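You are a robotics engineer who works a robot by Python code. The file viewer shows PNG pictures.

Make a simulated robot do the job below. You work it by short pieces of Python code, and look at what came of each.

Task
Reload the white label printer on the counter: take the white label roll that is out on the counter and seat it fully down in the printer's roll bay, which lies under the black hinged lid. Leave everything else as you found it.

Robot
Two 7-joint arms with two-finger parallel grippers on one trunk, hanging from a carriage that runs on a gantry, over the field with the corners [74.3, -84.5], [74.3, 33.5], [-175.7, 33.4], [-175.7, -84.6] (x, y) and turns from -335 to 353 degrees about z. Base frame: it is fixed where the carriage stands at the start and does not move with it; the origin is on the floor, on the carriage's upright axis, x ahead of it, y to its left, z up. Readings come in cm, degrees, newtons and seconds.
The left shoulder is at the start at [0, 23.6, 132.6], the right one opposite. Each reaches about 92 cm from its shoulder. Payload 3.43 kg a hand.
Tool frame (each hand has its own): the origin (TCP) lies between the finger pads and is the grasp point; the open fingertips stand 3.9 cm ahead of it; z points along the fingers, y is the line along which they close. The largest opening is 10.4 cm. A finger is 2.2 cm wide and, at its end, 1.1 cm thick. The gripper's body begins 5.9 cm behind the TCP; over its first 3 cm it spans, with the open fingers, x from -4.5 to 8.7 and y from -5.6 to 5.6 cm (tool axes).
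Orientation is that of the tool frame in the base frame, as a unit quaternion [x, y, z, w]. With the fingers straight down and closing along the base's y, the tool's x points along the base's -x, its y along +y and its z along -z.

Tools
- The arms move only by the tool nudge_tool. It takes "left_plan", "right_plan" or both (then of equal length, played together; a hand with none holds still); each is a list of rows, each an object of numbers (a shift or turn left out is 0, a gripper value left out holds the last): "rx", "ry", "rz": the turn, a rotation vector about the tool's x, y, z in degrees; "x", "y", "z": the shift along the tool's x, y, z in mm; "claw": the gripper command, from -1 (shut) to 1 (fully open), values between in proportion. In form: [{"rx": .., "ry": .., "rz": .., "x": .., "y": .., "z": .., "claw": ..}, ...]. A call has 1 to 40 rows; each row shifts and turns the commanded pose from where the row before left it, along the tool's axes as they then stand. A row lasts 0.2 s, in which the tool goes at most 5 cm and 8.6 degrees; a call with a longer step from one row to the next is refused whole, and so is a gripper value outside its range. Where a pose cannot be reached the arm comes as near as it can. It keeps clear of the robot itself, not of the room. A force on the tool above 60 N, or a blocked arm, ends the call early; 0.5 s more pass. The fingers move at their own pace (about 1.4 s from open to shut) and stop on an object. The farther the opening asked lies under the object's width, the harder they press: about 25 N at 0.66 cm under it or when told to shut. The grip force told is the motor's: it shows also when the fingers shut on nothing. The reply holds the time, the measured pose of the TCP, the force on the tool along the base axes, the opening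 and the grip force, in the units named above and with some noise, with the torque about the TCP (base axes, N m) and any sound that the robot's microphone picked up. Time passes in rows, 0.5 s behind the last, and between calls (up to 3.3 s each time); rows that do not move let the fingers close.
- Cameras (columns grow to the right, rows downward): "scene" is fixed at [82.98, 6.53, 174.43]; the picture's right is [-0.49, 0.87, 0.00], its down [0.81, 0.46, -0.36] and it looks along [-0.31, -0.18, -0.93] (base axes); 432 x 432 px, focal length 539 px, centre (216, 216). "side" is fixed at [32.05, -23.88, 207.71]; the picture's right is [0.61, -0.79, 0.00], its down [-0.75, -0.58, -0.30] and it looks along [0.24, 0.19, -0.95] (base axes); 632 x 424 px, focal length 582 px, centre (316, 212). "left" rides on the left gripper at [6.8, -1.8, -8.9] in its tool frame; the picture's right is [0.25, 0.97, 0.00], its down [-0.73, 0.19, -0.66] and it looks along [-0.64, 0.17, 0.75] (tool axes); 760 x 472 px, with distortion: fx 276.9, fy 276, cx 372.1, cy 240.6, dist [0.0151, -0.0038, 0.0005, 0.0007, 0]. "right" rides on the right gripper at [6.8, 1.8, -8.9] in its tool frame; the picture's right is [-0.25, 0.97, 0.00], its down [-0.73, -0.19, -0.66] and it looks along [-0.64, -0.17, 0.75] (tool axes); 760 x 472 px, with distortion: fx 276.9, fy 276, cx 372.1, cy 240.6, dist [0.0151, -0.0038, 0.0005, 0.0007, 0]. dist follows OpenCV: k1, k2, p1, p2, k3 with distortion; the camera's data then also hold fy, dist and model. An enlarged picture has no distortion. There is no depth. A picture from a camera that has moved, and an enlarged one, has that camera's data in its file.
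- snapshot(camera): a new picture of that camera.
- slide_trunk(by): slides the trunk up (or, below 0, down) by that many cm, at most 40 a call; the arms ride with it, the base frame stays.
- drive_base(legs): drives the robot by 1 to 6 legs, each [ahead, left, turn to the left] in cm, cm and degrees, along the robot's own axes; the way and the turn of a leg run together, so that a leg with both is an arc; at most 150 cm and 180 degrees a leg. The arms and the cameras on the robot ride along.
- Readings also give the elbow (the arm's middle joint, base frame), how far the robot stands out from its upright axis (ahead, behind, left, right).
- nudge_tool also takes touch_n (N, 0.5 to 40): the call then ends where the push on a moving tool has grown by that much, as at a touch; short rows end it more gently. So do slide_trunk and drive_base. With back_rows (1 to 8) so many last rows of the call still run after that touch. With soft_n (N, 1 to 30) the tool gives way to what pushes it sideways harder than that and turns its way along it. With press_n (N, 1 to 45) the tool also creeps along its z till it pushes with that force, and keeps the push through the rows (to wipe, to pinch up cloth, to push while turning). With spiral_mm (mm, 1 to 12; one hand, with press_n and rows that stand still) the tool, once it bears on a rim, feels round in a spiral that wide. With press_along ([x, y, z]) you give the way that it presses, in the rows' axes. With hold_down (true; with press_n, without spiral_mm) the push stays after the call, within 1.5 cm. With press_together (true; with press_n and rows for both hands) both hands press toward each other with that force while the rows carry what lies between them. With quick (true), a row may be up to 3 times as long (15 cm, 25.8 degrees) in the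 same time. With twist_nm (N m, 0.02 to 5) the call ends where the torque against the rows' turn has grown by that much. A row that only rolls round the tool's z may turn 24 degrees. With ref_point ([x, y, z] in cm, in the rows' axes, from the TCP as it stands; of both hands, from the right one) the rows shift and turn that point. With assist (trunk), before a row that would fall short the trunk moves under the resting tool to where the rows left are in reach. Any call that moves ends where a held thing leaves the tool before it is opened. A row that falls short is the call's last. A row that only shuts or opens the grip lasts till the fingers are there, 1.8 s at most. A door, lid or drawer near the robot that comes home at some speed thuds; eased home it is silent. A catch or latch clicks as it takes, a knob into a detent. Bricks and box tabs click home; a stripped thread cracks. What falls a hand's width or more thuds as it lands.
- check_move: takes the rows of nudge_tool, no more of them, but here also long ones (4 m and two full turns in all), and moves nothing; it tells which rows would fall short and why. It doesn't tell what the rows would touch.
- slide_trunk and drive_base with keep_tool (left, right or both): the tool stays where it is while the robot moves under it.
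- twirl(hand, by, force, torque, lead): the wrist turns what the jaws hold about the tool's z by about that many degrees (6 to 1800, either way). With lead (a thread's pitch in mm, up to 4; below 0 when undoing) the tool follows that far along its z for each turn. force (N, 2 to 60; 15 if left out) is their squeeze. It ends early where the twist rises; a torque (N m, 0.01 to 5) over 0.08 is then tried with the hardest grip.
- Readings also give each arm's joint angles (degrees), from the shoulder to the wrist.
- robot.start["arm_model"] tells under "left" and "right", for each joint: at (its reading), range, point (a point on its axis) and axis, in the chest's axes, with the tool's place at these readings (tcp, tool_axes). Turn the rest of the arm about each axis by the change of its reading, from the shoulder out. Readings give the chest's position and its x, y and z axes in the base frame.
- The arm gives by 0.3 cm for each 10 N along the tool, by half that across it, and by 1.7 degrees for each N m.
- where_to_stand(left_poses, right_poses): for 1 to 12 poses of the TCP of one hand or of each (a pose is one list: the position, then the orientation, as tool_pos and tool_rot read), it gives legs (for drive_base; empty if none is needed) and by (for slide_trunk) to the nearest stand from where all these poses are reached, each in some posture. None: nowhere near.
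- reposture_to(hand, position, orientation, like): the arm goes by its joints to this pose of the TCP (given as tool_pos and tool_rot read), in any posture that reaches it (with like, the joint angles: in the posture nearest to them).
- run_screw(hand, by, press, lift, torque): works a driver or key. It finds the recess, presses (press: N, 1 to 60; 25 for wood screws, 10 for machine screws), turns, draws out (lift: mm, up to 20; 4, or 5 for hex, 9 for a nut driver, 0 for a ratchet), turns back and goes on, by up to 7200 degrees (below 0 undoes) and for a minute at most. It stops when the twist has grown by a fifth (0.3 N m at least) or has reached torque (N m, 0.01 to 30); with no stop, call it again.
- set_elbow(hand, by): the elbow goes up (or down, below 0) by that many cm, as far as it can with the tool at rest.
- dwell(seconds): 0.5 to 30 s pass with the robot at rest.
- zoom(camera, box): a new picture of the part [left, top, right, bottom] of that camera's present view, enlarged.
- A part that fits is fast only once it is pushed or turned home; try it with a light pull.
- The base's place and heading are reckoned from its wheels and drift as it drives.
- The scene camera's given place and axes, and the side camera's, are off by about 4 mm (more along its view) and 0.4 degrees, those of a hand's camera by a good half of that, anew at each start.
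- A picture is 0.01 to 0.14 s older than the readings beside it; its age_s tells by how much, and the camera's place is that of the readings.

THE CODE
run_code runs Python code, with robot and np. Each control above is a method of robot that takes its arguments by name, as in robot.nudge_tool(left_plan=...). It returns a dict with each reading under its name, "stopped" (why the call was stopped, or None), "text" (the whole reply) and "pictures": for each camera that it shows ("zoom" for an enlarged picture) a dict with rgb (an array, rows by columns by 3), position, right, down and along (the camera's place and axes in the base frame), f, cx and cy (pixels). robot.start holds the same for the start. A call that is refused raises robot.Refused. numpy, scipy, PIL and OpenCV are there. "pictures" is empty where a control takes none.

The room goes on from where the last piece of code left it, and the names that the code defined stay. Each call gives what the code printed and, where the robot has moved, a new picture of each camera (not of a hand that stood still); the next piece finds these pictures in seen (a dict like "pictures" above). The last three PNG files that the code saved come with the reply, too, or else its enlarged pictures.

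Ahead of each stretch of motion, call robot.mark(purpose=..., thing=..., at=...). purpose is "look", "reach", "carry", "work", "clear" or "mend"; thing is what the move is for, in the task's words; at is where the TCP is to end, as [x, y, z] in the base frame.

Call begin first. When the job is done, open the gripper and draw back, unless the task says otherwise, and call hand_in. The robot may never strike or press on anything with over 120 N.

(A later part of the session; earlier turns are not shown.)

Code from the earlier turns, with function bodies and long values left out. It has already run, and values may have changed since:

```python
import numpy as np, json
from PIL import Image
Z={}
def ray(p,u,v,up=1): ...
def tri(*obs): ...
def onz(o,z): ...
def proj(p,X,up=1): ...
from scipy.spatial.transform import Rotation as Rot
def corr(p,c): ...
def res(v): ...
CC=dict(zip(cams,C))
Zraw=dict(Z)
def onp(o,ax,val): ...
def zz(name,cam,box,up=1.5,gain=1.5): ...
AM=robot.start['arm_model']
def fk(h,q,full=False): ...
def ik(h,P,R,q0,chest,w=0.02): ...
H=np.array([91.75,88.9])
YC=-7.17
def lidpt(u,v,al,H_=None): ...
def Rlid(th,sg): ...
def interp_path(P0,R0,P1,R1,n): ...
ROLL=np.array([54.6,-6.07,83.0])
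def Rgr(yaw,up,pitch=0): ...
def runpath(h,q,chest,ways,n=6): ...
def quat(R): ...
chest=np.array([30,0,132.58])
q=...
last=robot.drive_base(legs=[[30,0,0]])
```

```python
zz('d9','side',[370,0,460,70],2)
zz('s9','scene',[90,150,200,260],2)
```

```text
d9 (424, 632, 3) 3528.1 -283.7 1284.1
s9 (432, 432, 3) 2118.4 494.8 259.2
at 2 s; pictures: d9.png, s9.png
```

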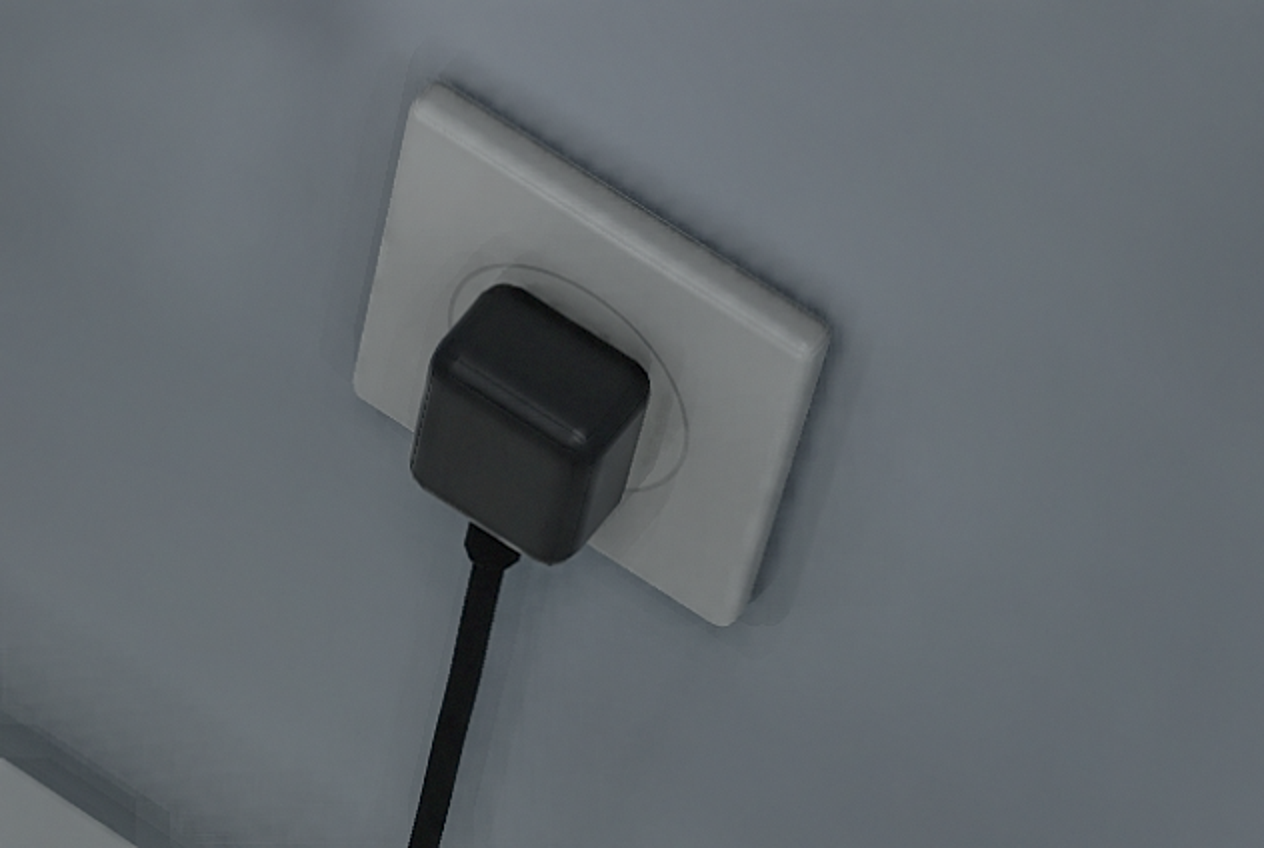

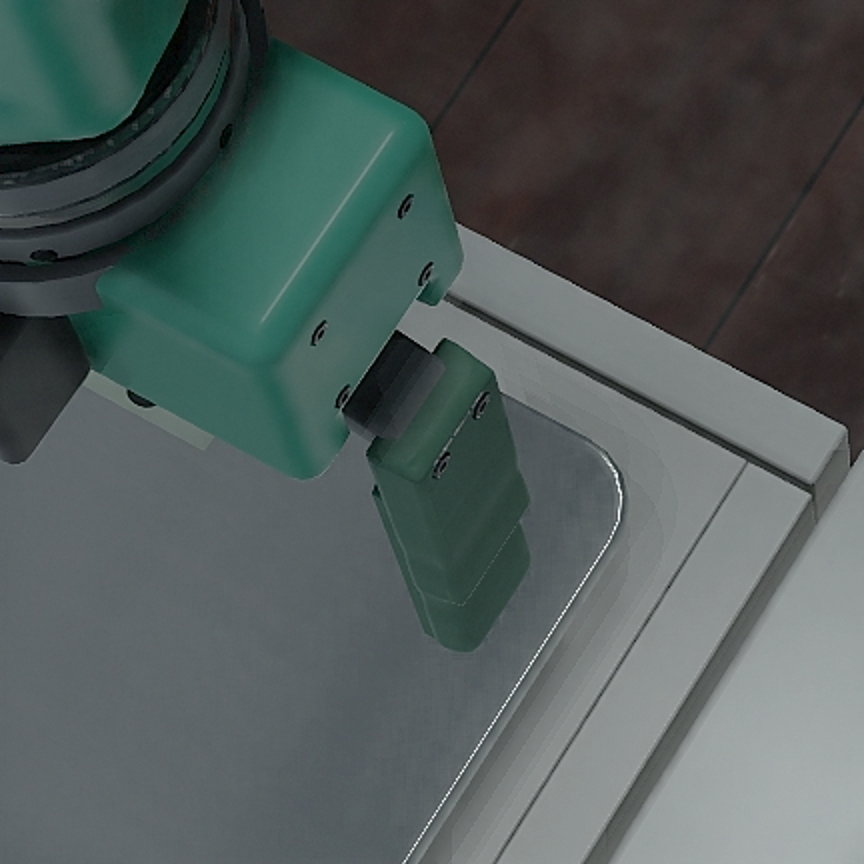

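```python
def camR(p): return np.c_[p['right'],p['down'],p['along']]
HC={k:np.r_[camR(Zraw[k+'5']).T@CC[k][:3],camR(Zraw[k+'5']).T@CC[k][3:]] for k in 'lr'}
def fix(p,k):
    if k in 'sd': return corr(p,CC[k])
    R=camR(p); return corr(p,np.r_[R@HC[k][:3],R@HC[k][3:]])
def zz(name,cam,box,up=1.5,gain=1.5):
    p=robot.zoom(camera=cam,box=box)['pictures']['zoom']; Zraw[name]=p; Z[name]=fix(p,name[0])
    im=np.clip(255*(p['rgb']/255.)**(1/gain),0,255).astype(np.uint8)
    im=Image.fromarray(im)
    if up!=1: im=im.resize((int(im.width*up),int(im.height*up)),Image.BICUBIC)
    im.save(name+'.png'); print(name,p['rgb'].shape,p['f'],p['cx'],p['cy'])
for k in ('r8','l8','l9'): Z[k]=fix(Zraw[k],k[0])
print('P',onz(('r8',265,354,1.5),84.28),'I',onz(('r8',693,241,1.5),84.28),'lipb',onz(('r8',697,381,1.5),88.36),'tab',onz(('r8',754,494,1.5),91.36))
print('plate back corner',tri(('d9',436,82,2),('l9',648,608,1.5)),tri(('d9',356,390,2),('l9',782,254,1.5)))
print('rear seam',onz(('l8',394,508,1.5),88.85),onz(('l8',350,130,1.5),88.85),'rear top',onz(('l8',150,524,1.5),92.0))
def pose(h,r=None):
    r=r or last; return np.array(r[h+'_tool_pos'],float),Rot.from_quat(r[h+'_tool_rot']).as_matrix()
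def claw(w): return float(np.clip(w/5.2-1,-1,1))
def rows_from(P0,R0,path):
    rows=[]
    for it in path:
        P,R=it[0],it[1]; d=R0.T@(P-P0)*10; rv=np.degrees(Rot.from_matrix(R0.T@R).as_rotvec())
        row=dict(x=d[0],y=d[1],z=d[2],rx=rv[0],ry=rv[1],rz=rv[2]); row={k:round(float(v),3) for k,v in row.items()}
        if len(it)>2 and it[2] is not None: row['claw']=it[2]
        rows.append(row); P0,R0=P,R
    return rows
def bez(pts,t):
    pts=[np.array(p,float) for p in pts]
    while len(pts)>1: pts=[a+(b-a)*t for a,b in zip(pts[:-1],pts[1:])]
    return pts[0]
def ease(t): return 0.6*t+0.4*(3*t*t-2*t**3)
def curve(pts,R0,R1,n,c=None,rot=(0,1)):
    rv=Rot.from_matrix(R0.T@R1).as_rotvec(); out=[]
    for k in range(1,n+1):
        t=ease(k/n); tr=np.clip((t-rot[0])/(rot[1]-rot[0]),0,1)
        out.append((bez(pts,t),R0@Rot.from_rotvec(rv*tr).as_matrix(),c))
    return out
def sim(h,path,r=None,step=3):
    r=r or last; q=np.array(r[h+'_joint angles'],float); ch=np.array(r['chest position'])
    for i,it in enumerate(path):
        q,e=ik(h,it[0],it[1],q,ch)
        if i%step==0 or i==len(path)-1 or e>0.3: print(i,it[0].round(1),round(e,2),q.round(0),'wrist',(it[0]-21.4*it[1][:,2]).round(0))
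# pose of the TCP from the inner tip edge of the lower finger, given in the lid's frame
def cage(u,v,al,th,w,H_=None):
    R=Rlid(th,-1); t=np.radians(th); n=np.array([np.sin(t),0,np.cos(t)])
    return lidpt(u,v,al,H_)+n*w/2-R[:,2]*3.9,R
P0,R0=pose('right')
Pp,Rp=cage(-0.3,-0.95,0,15,3.3); Pp=Pp-Rp[:,2]*3.2
path=curve([P0,P0+[-3,6,-3],Pp-Rp[:,2]*3+[0,0,3],Pp],R0,Rp,19,claw(3.3))
sim('right',path)
rows=rows_from(P0,R0,path)
print(robot.check_move(right_plan=rows)['text'])
```

```text
P [ 69.35 -11.47  84.28] I [69.35 -2.62 84.28] lipb [70.53 -4.24 88.36] tab [71.54 -4.5  91.36]
plate back corner (array([103.98,   9.99, 105.26]), [0.04, 0.04]) (array([103.37,   9.98,  97.14]), [0.05, 0.05])
rear seam [91.23 -1.23 88.85] [84.81 -1.02 88.85] rear top [91.5  -4.14 92.  ]
0 [ 64.4 -19.7 106. ] 0.0 [ -8. -54.  90.  83. 106. 160. 113.] wrist [ 64. -19. 127.]
3 [ 63.5 -17.2 104.5] 0.0 [-18. -54.  77.  97. 109. 146. 121.] wrist [ 59. -14. 125.]
6 [ 63.  -14.1 102.4] 0.0 [-31. -54.  64. 106. 110. 127. 131.] wrist [ 54.  -9. 121.]
9 [ 63.2 -11.   99.8] 0.0 [-43. -55.  55. 109. 107. 107. 140.] wrist [ 50.  -5. 116.]
12 [63.9 -8.7 97.3] 0.0 [-49. -56.  48. 107. 102.  89. 147.] wrist [ 47.  -4. 109.]
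15 [64.9 -7.5 95.1] 0.0 [-50. -55.  42. 104.  97.  71. 153.] wrist [ 45.  -5. 103.]
18 [65.9 -7.2 93.7] 0.0 [-47. -55.  37. 102.  91.  55. 159.] wrist [45. -7. 99.]
every row is in reach
at 2 s; pictures: scene, side
```

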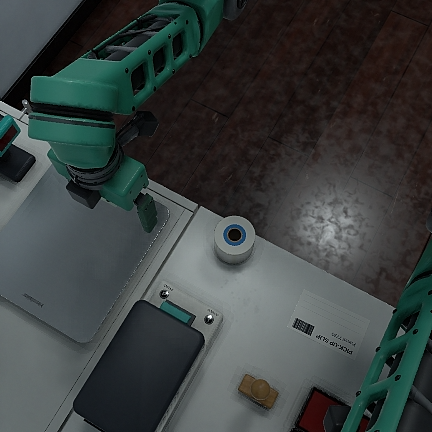

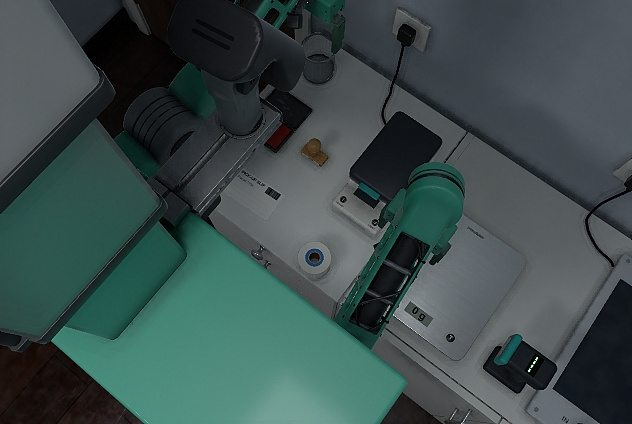

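```python
robot.mark(purpose='reach',thing='black hinged lid',at=Pp.round(1).tolist())
last=robot.nudge_tool(right_plan=rows); print(last['text'])
zz('r10','right',[250,100,520,300],1.5)
zz('s10','scene',[135,245,235,345],2)
```

```text
clock: 6.6
left_tool_pos: [85.23, 17.94, 114.15]
left_tool_rot: [0.002, 1.0, 0.0, 0.0]
left_force: [-0.6, -0.1, 0.2]
left_wrist_torque: [0.03, -0.02, -0.03]
left_grip_width: 10.4
left_grasp_force: 0.1
left_joint angles: [-5.5, 16.7, 75.8, 25.7, 105.4, 164.4, 110.9]
left_elbow: [50.64, 21.7, 121.05]
right_tool_pos: [65.89, -7.18, 93.72]
right_tool_rot: [-0.56, 0.561, -0.43, 0.432]
right_force: [-0.7, 0.2, 1.3]
right_wrist_torque: [0.0, -0.01, 0.01]
right_grip_width: 3.33
right_grasp_force: 0.0
right_joint angles: [-47.1, -51.9, 32.0, 105.9, 91.8, 55.3, 157.1]
right_elbow: [19.6, -34.2, 105.41]
right joints allow a turn about the tool's z of: [10.0, -330.0]
trunk travel left (down, up): [-33.9, 30.1]
robot x, y, heading: [29.98, 0.06, -0.2]
stands out: [61.3, 17.5, 31.3, 41.8]
chest position: [29.9, -0.06, 132.03]
chest axes: [[1.0, -0.0036, 0.0], [0.0036, 1.0, 0.0], [0.0, 0.0, 1.0]]
r10 (473, 760, 3) 653.8 350.0 331.9
s10 (432, 432, 3) 2330.3 349.9 -125.3
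at 7 s; pictures: scene, right, side, r10.png, s10.png
```

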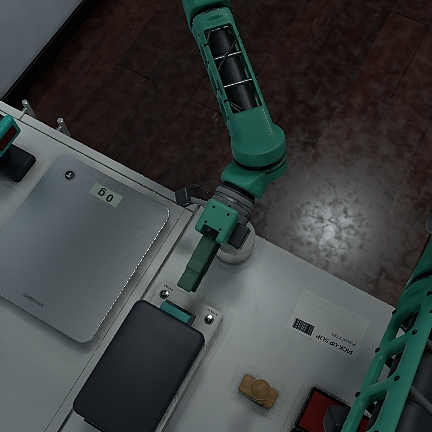

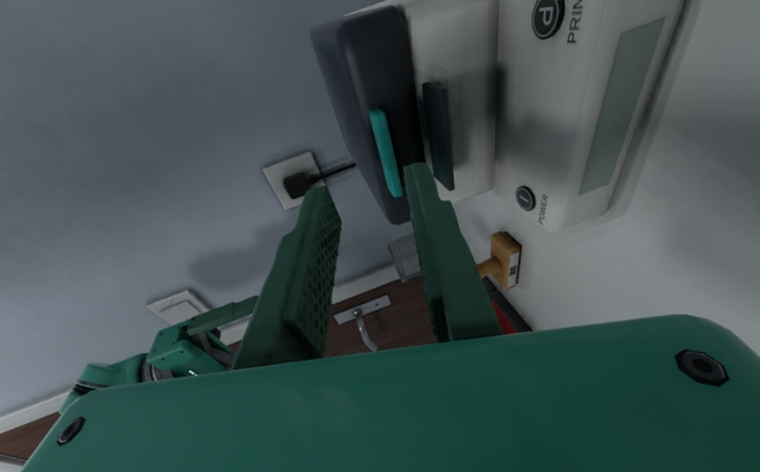

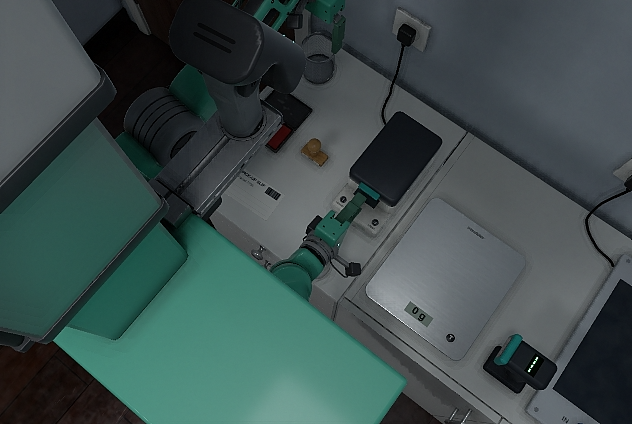

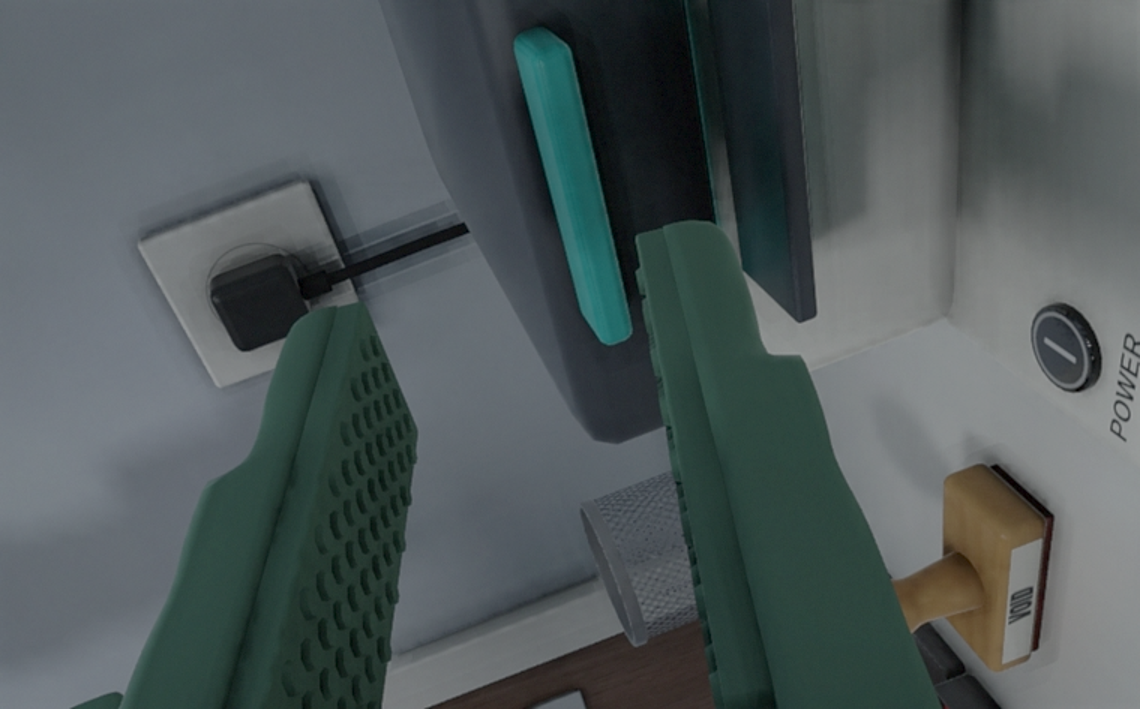

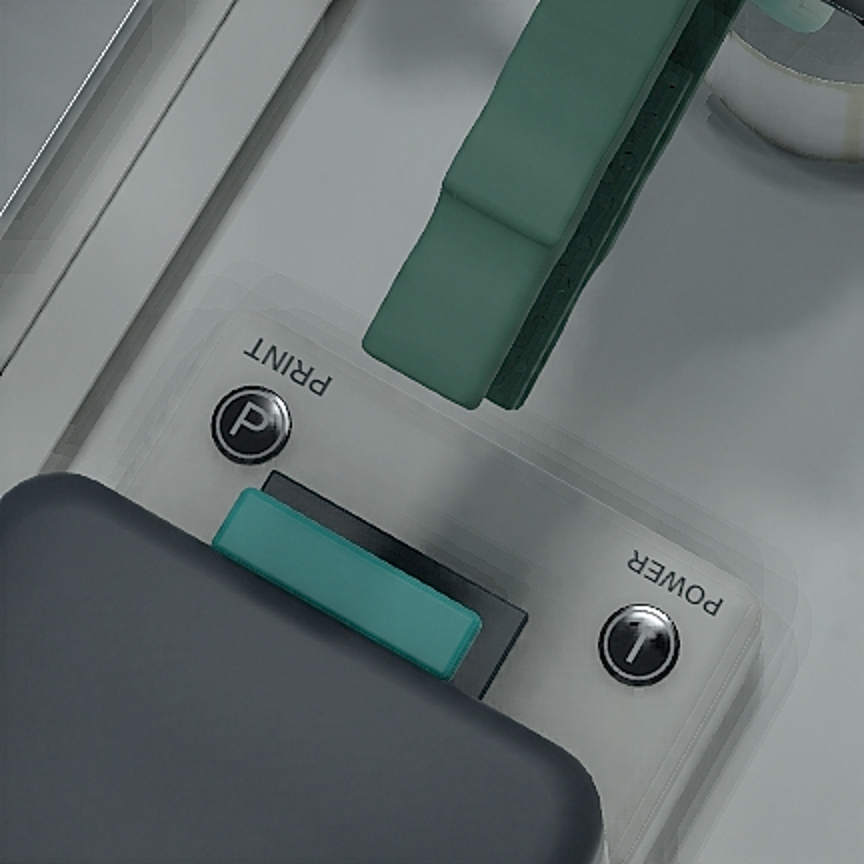

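```python
P0,R0=pose('right')
print('tab front -y top/bot',onp(('r10',516,42,1.5),0,71.47),onp(('r10',568,45,1.5),0,71.47))
print('tab front +y top/bot',onp(('r10',606,344,1.5),0,71.47),onp(('r10',632,335,1.5),0,71.47))
print('tab tri',tri(('r10',608,343,1.5),('s10',481,620,2),('l2',544,459,1.5)))
print('lip',tri(('r10',800,321,1.5),('s10',527,616,2),('l2',611,377,1.5)),onp(('r10',816,316,1.5),0,70.5))
print('I',tri(('r10',1061,349,1.5),('s10',639,644,2)))
# fingertips in the tool frame
def intool(o,xt):
    c,d=ray(Z[o[0]],*o[1:]); c=R0.T@(c-P0); d=R0.T@d; return (c+d*(xt-c[0])/d[0]).round(2)
for o in [('r10',637,235,1.5),('r10',712,222,1.5),('r10',767,354,1.5),('r10',803,357,1.5),('r10',359,304,1.5),('r10',303,316,1.5)]: print(o,intool(o,1.0))
print('upper tip, scene',onz(('s10',420,386,2),95.1),'expected',(P0+R0@[0,-2.6,3.9]).round(2), R0.round(2))
print('lid top',onp(('r10',440,175,1.5),0,73.3),onp(('r10',520,325,1.5),0,73.3), 'seam',onp(('r10',700,120,1.5),0,72.65))
```

```text
tab front -y top/bot [71.47 -9.77 91.62] [71.47 -9.49 90.9 ]
tab front +y top/bot [71.47 -4.55 91.4 ] [71.47 -4.54 90.91]
tab tri (array([71.42, -4.65, 91.35]), [0.05, 0.08, 0.04])
lip (array([70.5 , -4.36, 88.3 ]), [0.1, 0.08, 0.03]) [70.5  -4.22 87.96]
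I (array([69.28, -2.74, 84.2 ]), [0.08, 0.08])
('r10', 637, 235, 1.5) [1.   1.73 2.51]
('r10', 712, 222, 1.5) [1.   2.63 2.39]
('r10', 767, 354, 1.5) [ 1.    2.75 -0.57]
('r10', 803, 357, 1.5) [ 1.    3.06 -0.75]
('r10', 359, 304, 1.5) [ 1.   -1.89  2.44]
('r10', 303, 316, 1.5) [ 1.   -2.67  2.47]
upper tip, scene [68.99 -7.2  95.1 ] expected [70.33 -7.18 95.23] [[ 0.   -0.26  0.97]
 [-1.    0.    0.  ]
 [-0.   -0.97 -0.26]]
lid top [73.3  -7.68 93.1 ] [73.3  -4.45 92.56] seam [72.65 -7.28 88.73]
at 7 s; pictures: none, as the robot has not moved
```

```python
def intool2(o,xt,P,R):
    c,d=ray(Z[o[0]],*o[1:]); c=R.T@(c-P); d=R.T@d; return (c+d*(xt-c[0])/d[0]).round(2)
Pq=np.array([64.68,-20.34,106.32]);Rq=Rot.from_quat([0.002,1,0,0.001]).as_matrix()
for o in [('r8',342,445,1.5),('r8',445,423,1.5),('r8',655,555,1.5)]: print(o,intool2(o,1.0,Pq,Rq))
print(intool2(('r8',343,640,1.5),-1.0,Pq,Rq), intool(('r10',418,435,1.5),-1.0))
```

```text
('r8', 342, 445, 1.5) [1.   5.45 3.96]
('r8', 445, 423, 1.5) [1.   6.37 3.88]
('r8', 655, 555, 1.5) [1.   6.82 0.72]
[-1.    5.38  3.74] [-1.   -1.75  2.16]
at 7 s; pictures: none, as the robot has not moved
```

```python
def Ltip(w): return 3.88-0.207*(10.4-w)
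def cage(u,v,al,th,w,H_=None):
    R=Rlid(th,-1); t=np.radians(th); n=np.array([np.sin(t),0,np.cos(t)])
    return lidpt(u,v,al,H_)+n*w/2-R[:,2]*Ltip(w),R
def vcon(u,phi): return -0.27-(1.2+u)*np.tan(np.radians(max(phi,0)))
def brief(r,h):
    print('stopped',r['stopped'],'| t',r['clock'],'pos',r[h+'_tool_pos'],'rot',r[h+'_tool_rot'],'F',r[h+'_force'],'T',r[h+'_wrist_torque'],'w',r[h+'_grip_width'],'gf',r[h+'_grasp_force'],'q',r[h+'_joint angles'])
    for l in r['text'].split('\n'):
        if not l.startswith(('left_','right_','clock','trunk travel','robot x','stands','chest axes')): print('   ',l)
P0,R0=pose('right')
Pi,Ri=cage(-0.3,-0.95,0,15,3.3)
path=[(P0+(Pi-P0)*k/5,Ri,None) for k in range(1,6)]
robot.mark(purpose='reach',thing='black hinged lid',at=Pi.round(1).tolist())
last=robot.nudge_tool(right_plan=rows_from(P0,R0,path),touch_n=4); brief(last,'right')
if not last['stopped']:
    P0,R0=pose('right')
    path=[]
    for al in (0,1.2,2.5,4,5.5,7,8.5,10):
        th=15+al*0.5; path.append(cage(-0.3,vcon(-0.3,th-al),al,th,3.3))
    robot.mark(purpose='work',thing='black hinged lid',at=path[-1][0].round(1).tolist())
    last=robot.nudge_tool(right_plan=rows_from(P0,R0,path),touch_n=14); brief(last,'right')
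zz('r11','right',[250,100,520,300],1.5)
zz('s11','scene',[115,255,215,355],2)
```

```text
stopped None | t 9.1 pos [70.53, -7.07, 92.46] rot [0.563, -0.562, 0.429, -0.428] F [0.4, -0.2, -0.1] T [0.04, 0.01, 0.03] w 3.33 gf 0.0 q [-39.6, -45.1, 32.3, 99.3, 97.3, 47.3, 154.6]
    right joints allow a turn about the tool's z of: [20.0, -340.0]
    chest position: [29.9, -0.05, 132.03]
stopped None | t 11.2 pos [71.16, -7.3, 96.5] rot [0.579, -0.579, 0.407, -0.406] F [-0.1, 0.8, -0.3] T [-0.01, 0.04, 0.0] w 3.33 gf 0.1 q [-38.0, -48.5, 39.3, 103.2, 110.6, 51.3, 137.9]
    right joints allow a turn about the tool's z of: [40.0, -320.0]
    chest position: [29.91, -0.06, 132.03]
r11 (473, 760, 3) 653.8 350.0 331.9
s11 (432, 432, 3) 2330.3 436.3 -168.5
at 11 s; pictures: scene, right, side, r11.png, s11.png
```

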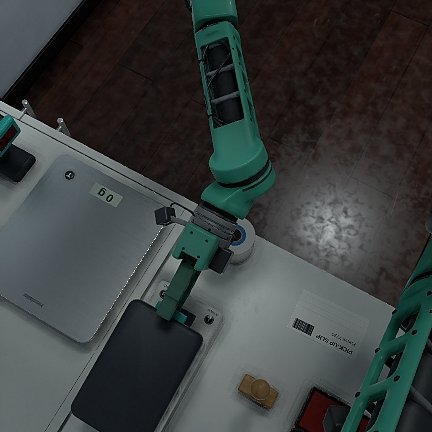

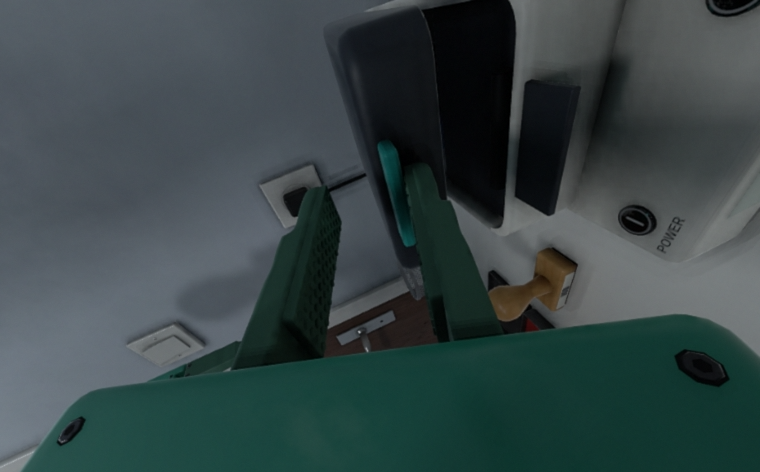

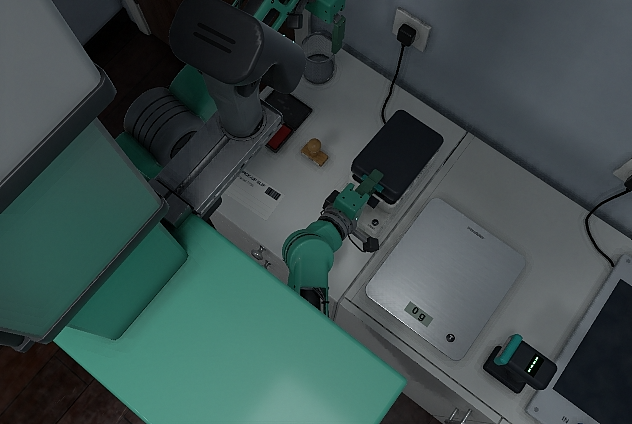

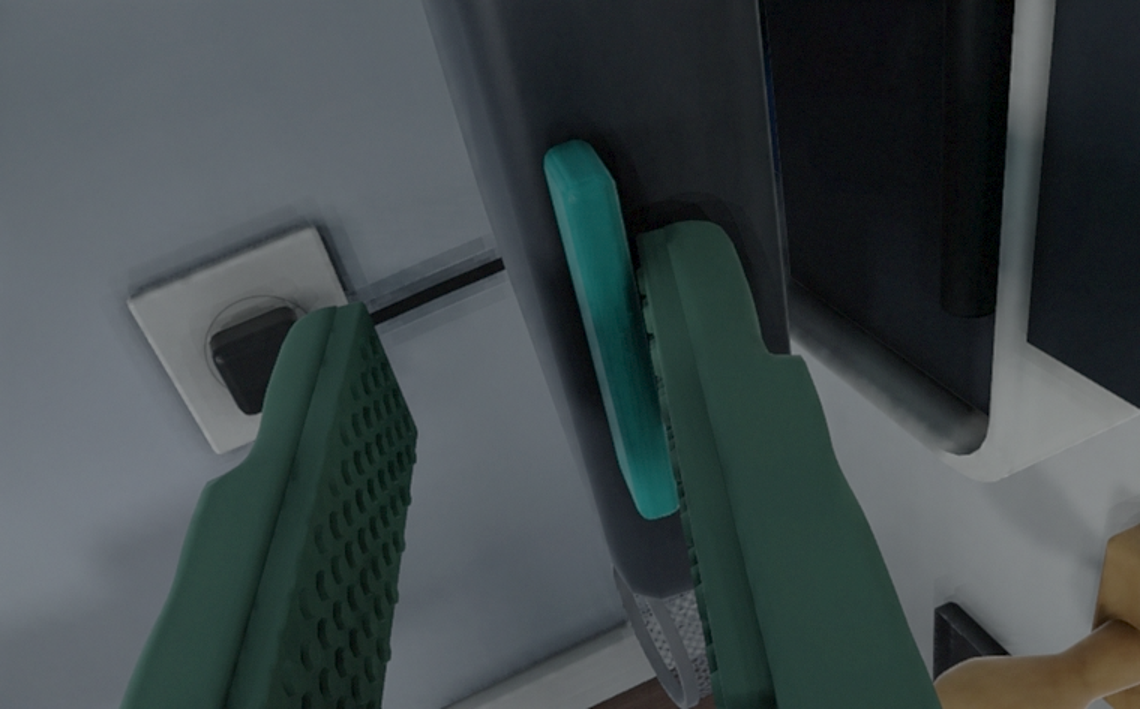

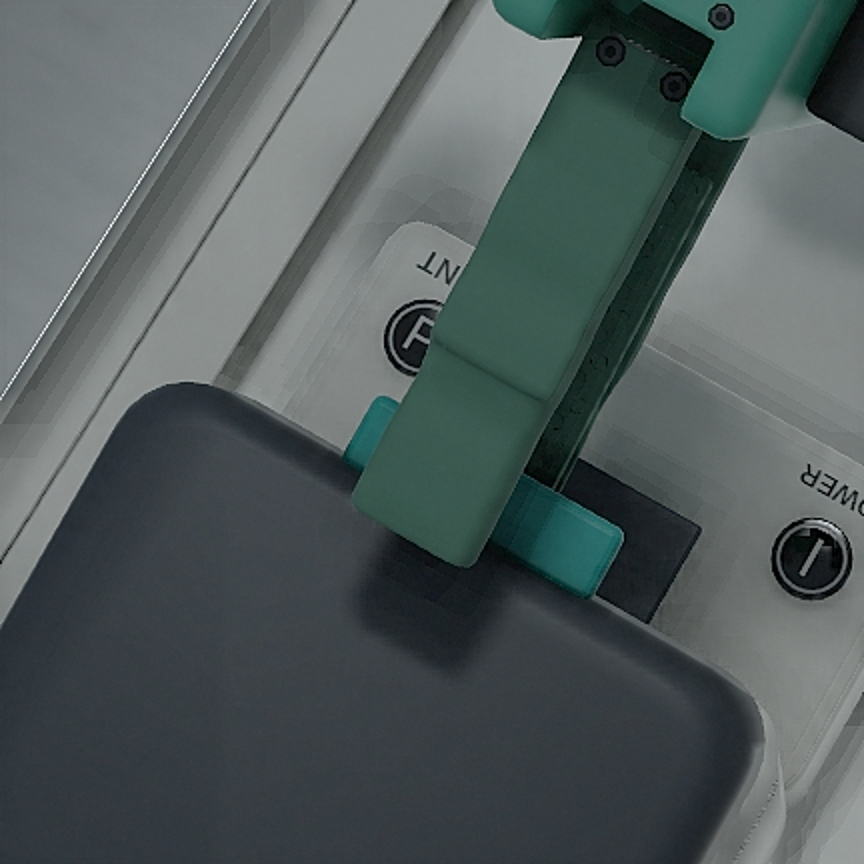

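```python
def tolid(X,al,H_=None):
    h=H if H_ is None else H_; c,s=np.cos(np.radians(al)),np.sin(np.radians(al)); x=X[0]-h[0]; z=X[2]-h[1]
    return np.array([x*c-z*s+h[0]-72.65,x*s+z*c+h[1]-91.17]).round(2)
X,e=tri(('r11',641,517,1.5),('s11',624,536,2)); print(X,e,tolid(X,10))
P0,R0=pose('right')
als=[12,15,18.5,22,26,30,34,38,42,46,50,53,55]
path=[]
for i,al in enumerate(als):
    th=al+max(0,10*(30-al)/20)
    weff=3.3 if i<=6 else (2.4 if i==7 else 1.6)
    P,R=cage(-0.3,vcon(-0.3,th-al),al,th,weff)
    path.append((P,R,claw(1.6) if i>=6 else None))
rows=rows_from(P0,R0,path)
print(robot.check_move(right_plan=rows)['text'])
robot.mark(purpose='work',thing='black hinged lid',at=path[-1][0].round(1).tolist())
last=robot.nudge_tool(right_plan=rows); brief(last,'right')
zz('r12','right',[250,100,520,300],1.5)
zz('s12','scene',[50,270,210,430],2)
zz('d12','side',[330,100,450,220],2)
```

```text
[72.21 -4.64 94.91] [0.03, 0.03] [-1.19  0.26]
every row is in reach
stopped None | t 14.2 pos [81.83, -7.09, 107.88] rot [0.676, -0.673, 0.214, -0.211] F [0.1, 0.3, -0.2] T [0.0, -0.01, 0.01] w 1.65 gf 0.1 q [-22.8, -20.5, 69.0, 72.9, 132.9, 107.5, 74.7]
    right joints allow a turn about the tool's z of: [100.0, -250.0]
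    chest position: [29.89, -0.05, 132.03]
r12 (473, 760, 3) 653.8 350.0 331.9
s12 (432, 432, 3) 1456.4 448.2 -145.8
d12 (424, 632, 3) 2058.0 54.5 395.7
at 14 s; pictures: scene, right, side, r12.png, s12.png, d12.png
```

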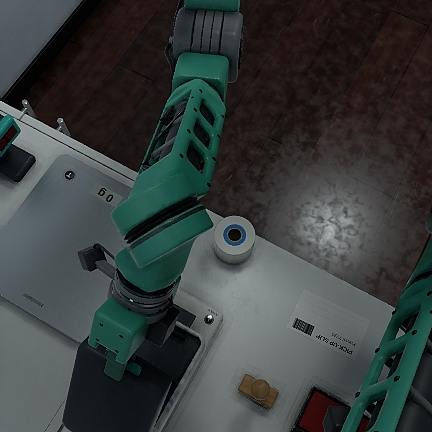

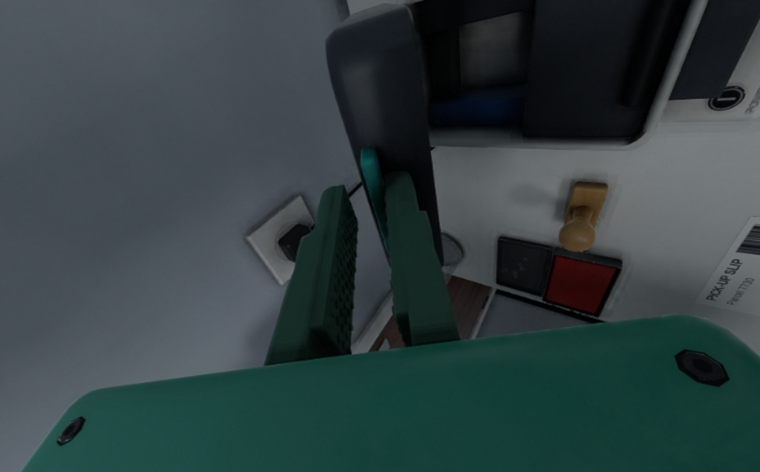

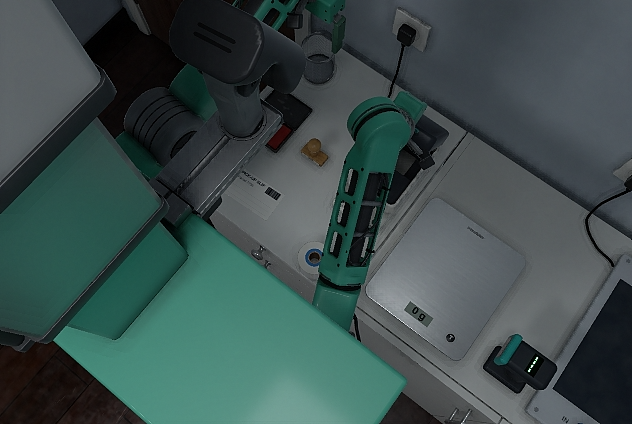

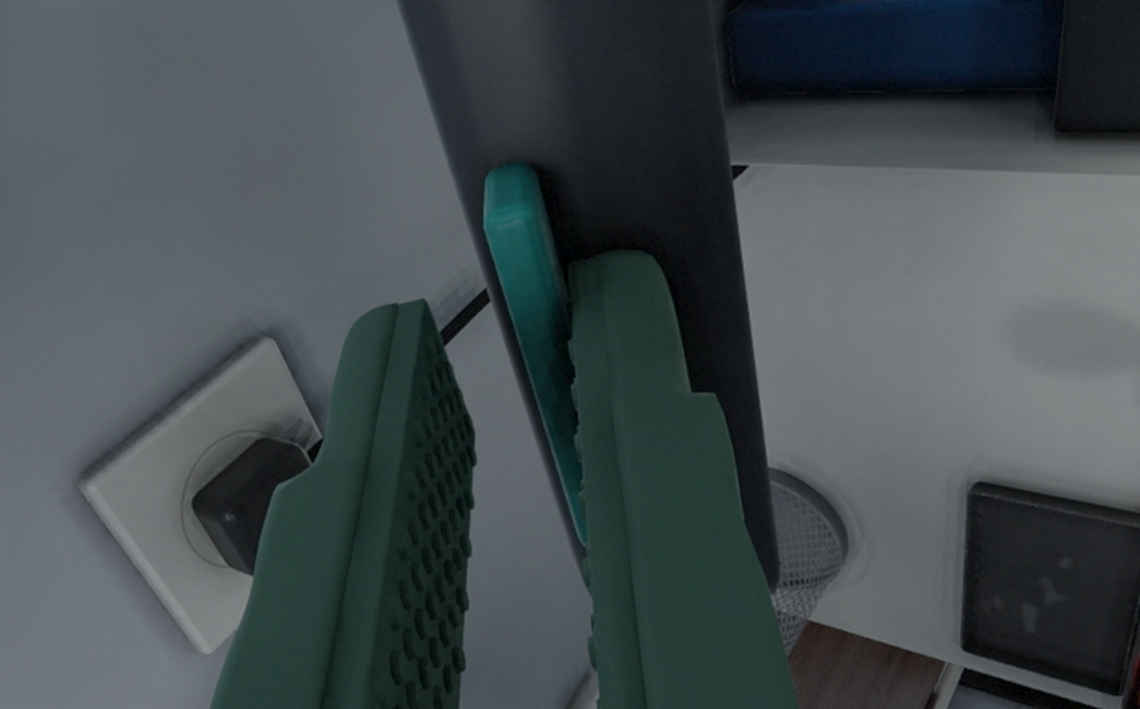

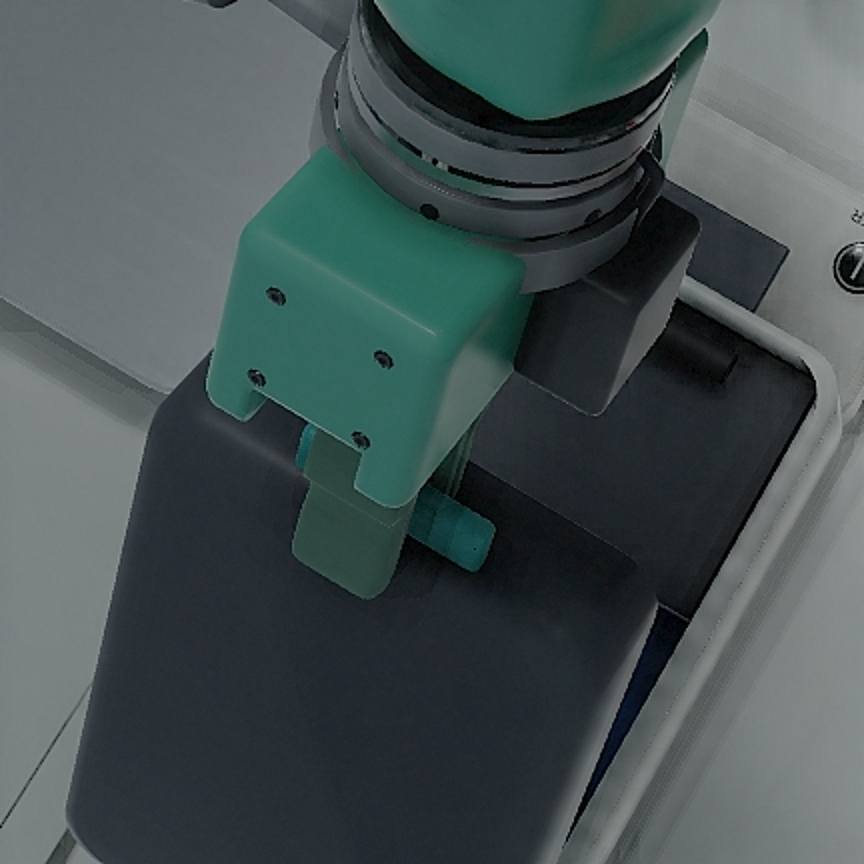

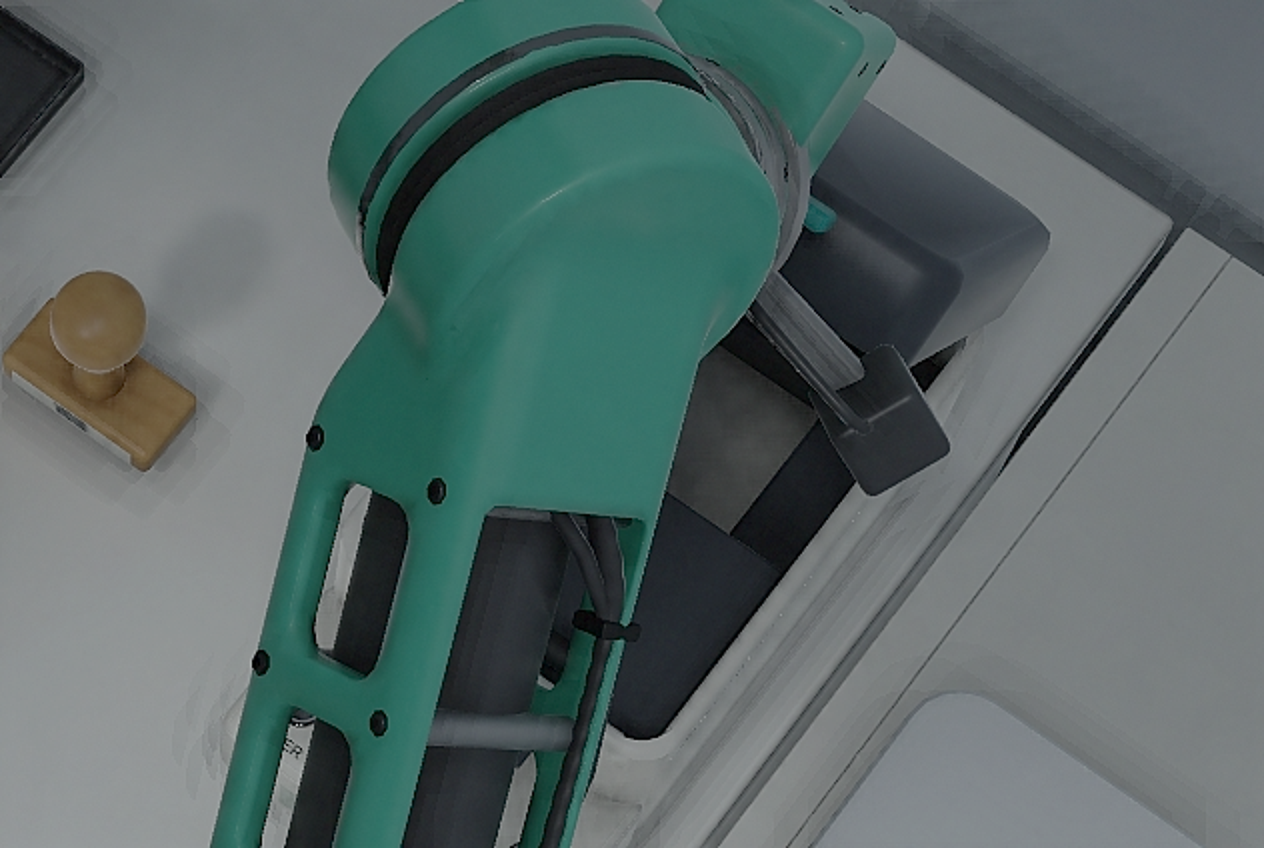

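```python
P0,R0=pose('right')
for o in [('r12',487,222,1.5),('r12',536,218,1.5),('r12',487,175,1.5),('r12',533,168,1.5)]:
    X=onp(o,1,-9.55); print(X,tolid(X,55),(R0.T@(X-P0)).round(2))
X=onp(('s12',495,527,2),1,-4.7); print(X,tolid(X,55))
X=onp(('s12',478,571,2),1,-4.7); print(X,tolid(X,55))
zz('r13','right',[400,0,700,170],1.5,2.5)
```

```text
[ 82.01  -9.55 107.11] [-1.4  0.2] [2.46 0.31 0.74]
[ 81.48  -9.55 106.97] [-1.59 -0.32] [2.45 0.82 0.55]
[ 82.73  -9.55 106.15] [-0.2   0.24] [2.45 0.27 1.94]
[ 82.23  -9.55 105.95] [-0.33 -0.29] [2.45 0.79 1.82]
[ 81.87  -4.7  106.58] [-1.05 -0.22]
[ 82.86  -4.7  105.46] [ 0.44 -0.05]
r13 (473, 760, 3) 712.7 -70.8 621.3
at 14 s; pictures: r13.png
```

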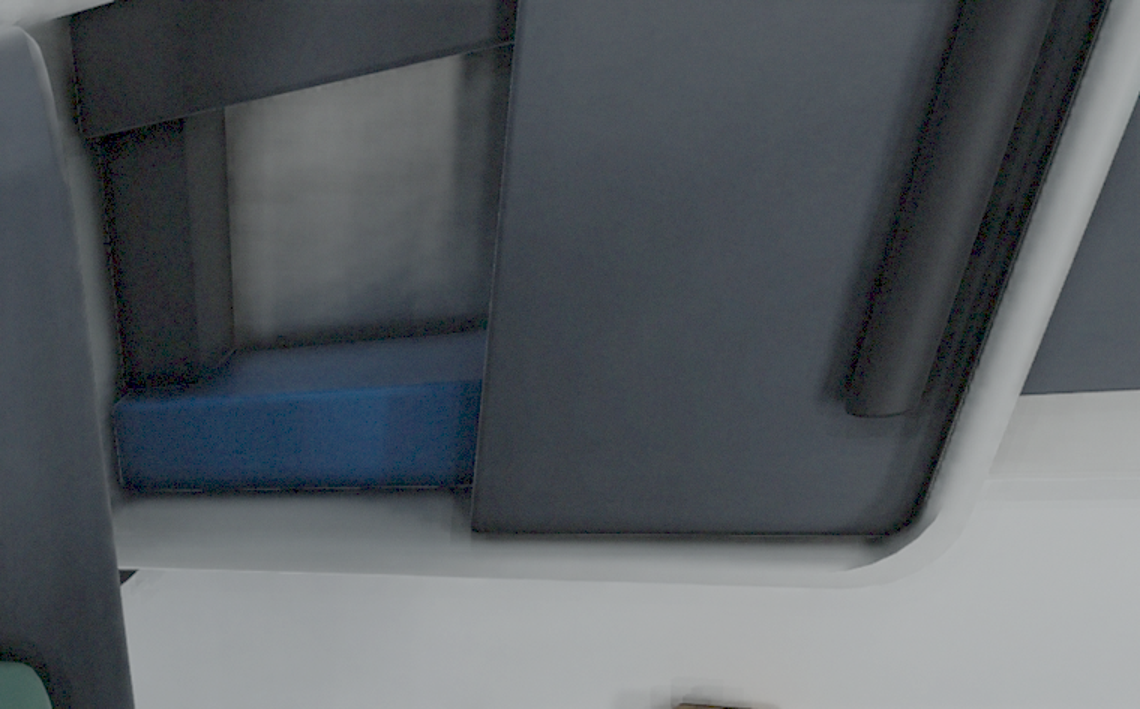

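```python
def ucon(phi): return -0.42-0.9*np.sin(np.radians(max(-phi,0)))
P0,R0=pose('right')
path=[cage(ucon(th-al),-0.27,al,th,1.6) for al,th in ((57,57),(60,60),(64,64),(68,67.5),(72,71),(76,74),(80,76.5),(83,78),(85,79))]
path2=[cage(ucon(th-al),-0.27,al,th,1.6) for al,th in [(85+1.25*k,79+min(k,4)*0.25-max(k-8,0)*0.3) for k in range(1,14)]]
print(robot.check_move(right_plan=rows_from(P0,R0,path+path2))['text'])
robot.mark(purpose='work',thing='black hinged lid',at=path2[-1][0].round(1).tolist())
last=robot.nudge_tool(right_plan=rows_from(P0,R0,path)); brief(last,'right')
if not last['stopped'] and np.linalg.norm(last['right_force'])<3:
    P0,R0=pose('right')
    last=robot.nudge_tool(right_plan=rows_from(P0,R0,path2),touch_n=3); brief(last,'right')
zz('r14','right',[250,100,520,300],1.5)
zz('r15','right',[400,0,700,170],1.5,2.5)
```

```text
every row is in reach
stopped None | t 16.4 pos [92.33, -7.31, 110.89] rot [-0.702, 0.706, -0.067, 0.069] F [0.0, -0.5, -0.6] T [-0.02, 0.04, 0.0] w 1.65 gf 0.1 q [-15.8, 30.1, 55.2, 27.2, 131.8, 127.4, 59.8]
    right joints allow a turn about the tool's z of: [120.0, -230.0]
    chest position: [29.93, -0.06, 132.63]
stopped stopped in row 13 (right hand): the force on the tool changed by as much as was asked; the commanded pose now lies on the row's line, as far along as the tool got | t 19.8 pos [97.94, -7.13, 110.1] rot [0.704, -0.703, 0.069, -0.069] F [-1.4, -0.2, -0.1] T [0.02, -0.04, 0.01] w 1.65 gf 0.4 q [-14.7, 50.2, 35.2, 20.2, 138.4, 116.4, 65.1]
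    right joints allow a turn about the tool's z of: [110.0, -240.0]
    chest position: [29.91, -0.05, 132.63]
    stopped in row 13 (right hand): the force on the tool changed by as much as was asked; the commanded pose now lies on the row's line, as far along as the tool got
r14 (473, 760, 3) 653.8 350.0 331.9
r15 (473, 760, 3) 712.7 -70.8 621.3
at 20 s; pictures: scene, right, side, r14.png, r15.png
```

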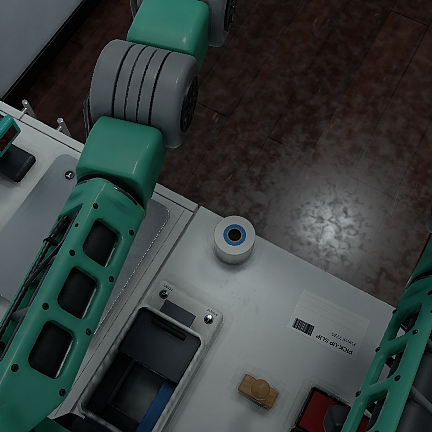

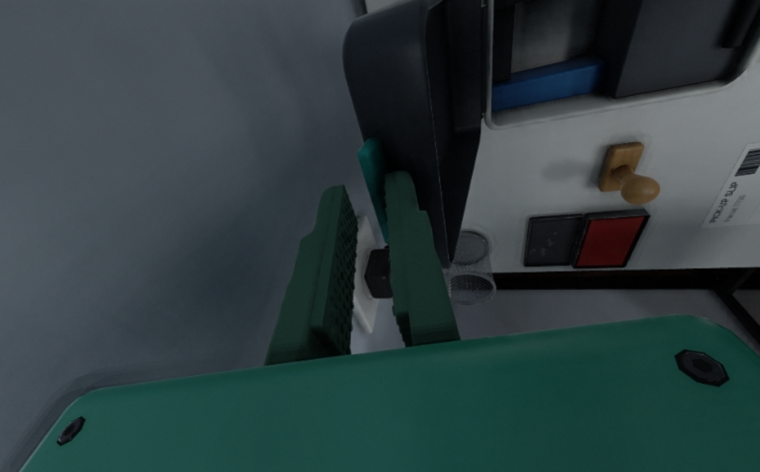

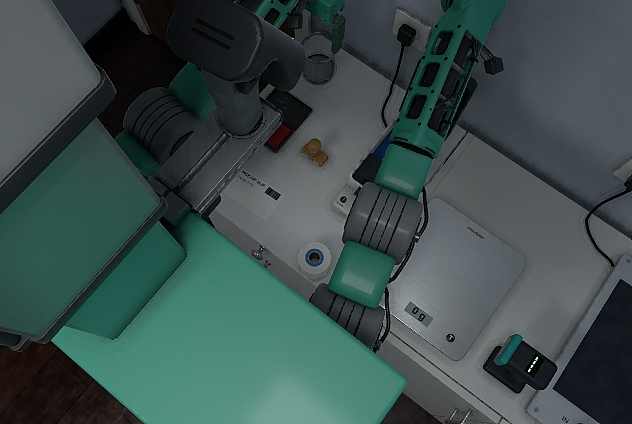

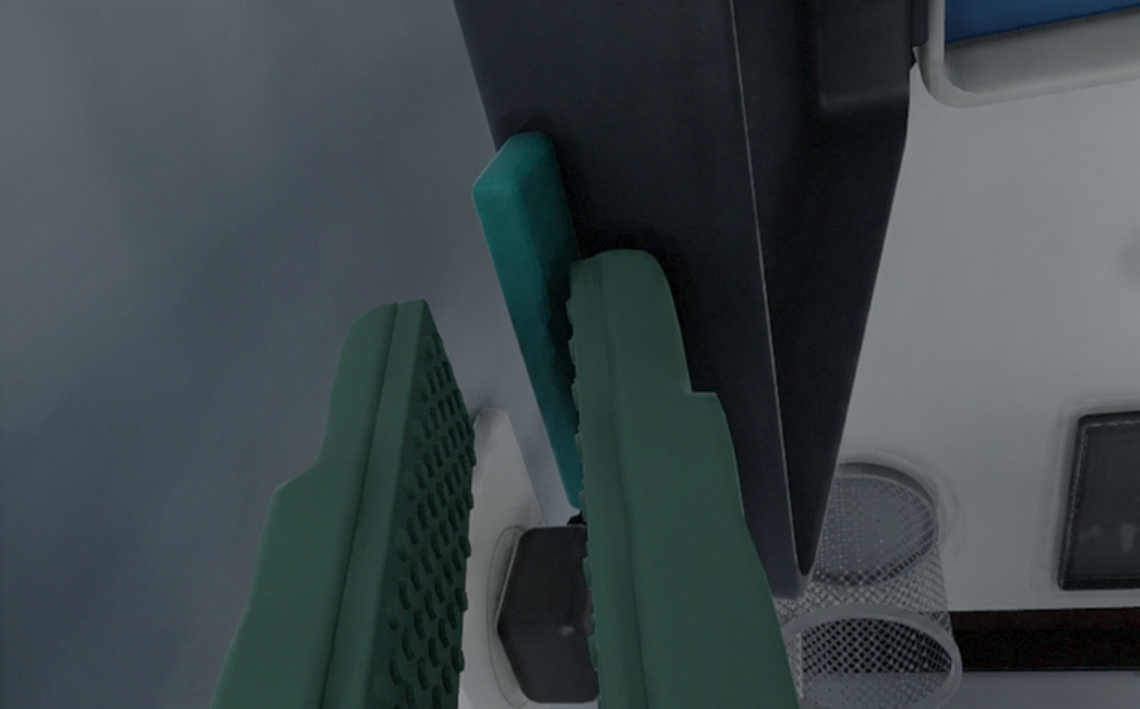

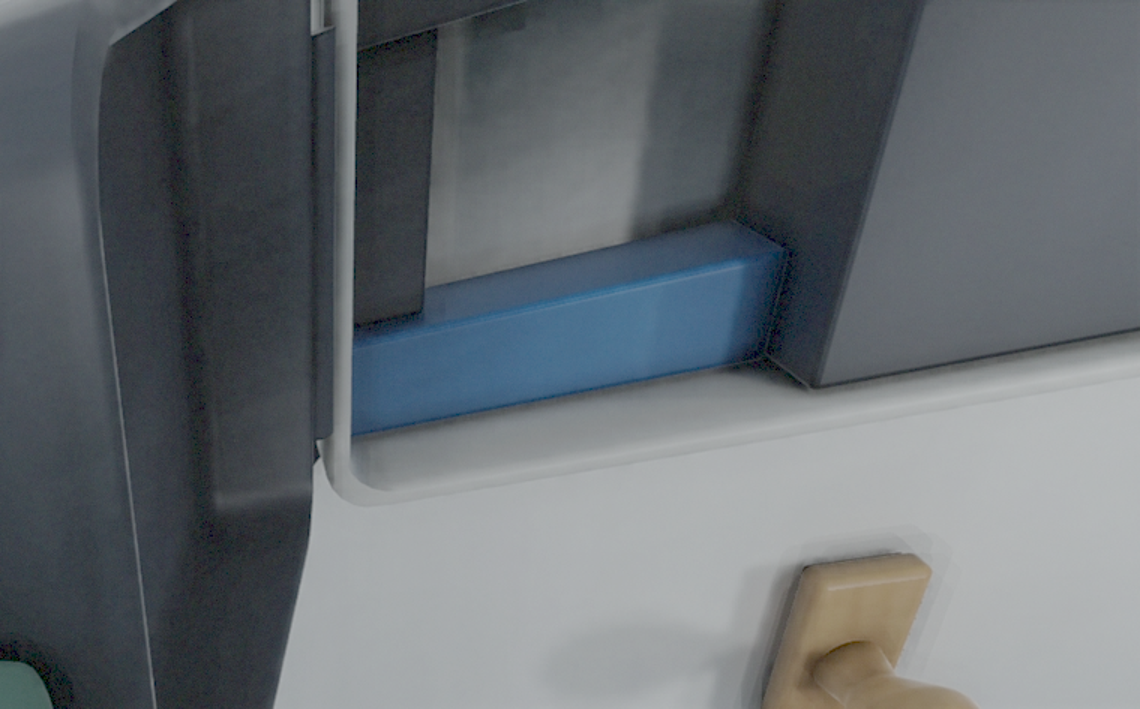

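```python
P0,R0=pose('right'); Popen,Ropen=P0.copy(),R0.copy()
for o in [('r14',474,190,1.5),('r14',530,190,1.5),('r14',508,138,1.5),('r14',550,136,1.5)]:
    X=onp(o,1,-9.55); print(X,tolid(X,100),(R0.T@(X-P0)).round(2))
print('tip A',tolid(P0+R0@[0,0.82,Ltip(1.65)],100))
zz('s16','scene',[75,300,207,432],2.4,2.4)
zz('s17','scene',[80,345,167,432],2.4,2.6)
zz('d16','side',[345,125,425,215],2,2.4)
```

```text
[ 98.16  -9.55 108.53] [-1.34  0.63] [2.42 0.09 1.58]
[ 97.47  -9.55 108.76] [-1.45 -0.09] [2.42 0.72 1.22]
[ 98.04  -9.55 107.23] [-0.04  0.74] [2.42 0.46 2.83]
[ 97.49  -9.55 107.4 ] [-0.12  0.17] [2.42 0.97 2.56]
tip A [-0.63  0.13]
s16 (432, 432, 3) 1765.3 461.5 -274.9
s17 (432, 432, 3) 2678.5 675.3 -640.6
d16 (424, 632, 3) 2744.1 -9.1 409.9
at 20 s; pictures: s16.png, s17.png, d16.png
```

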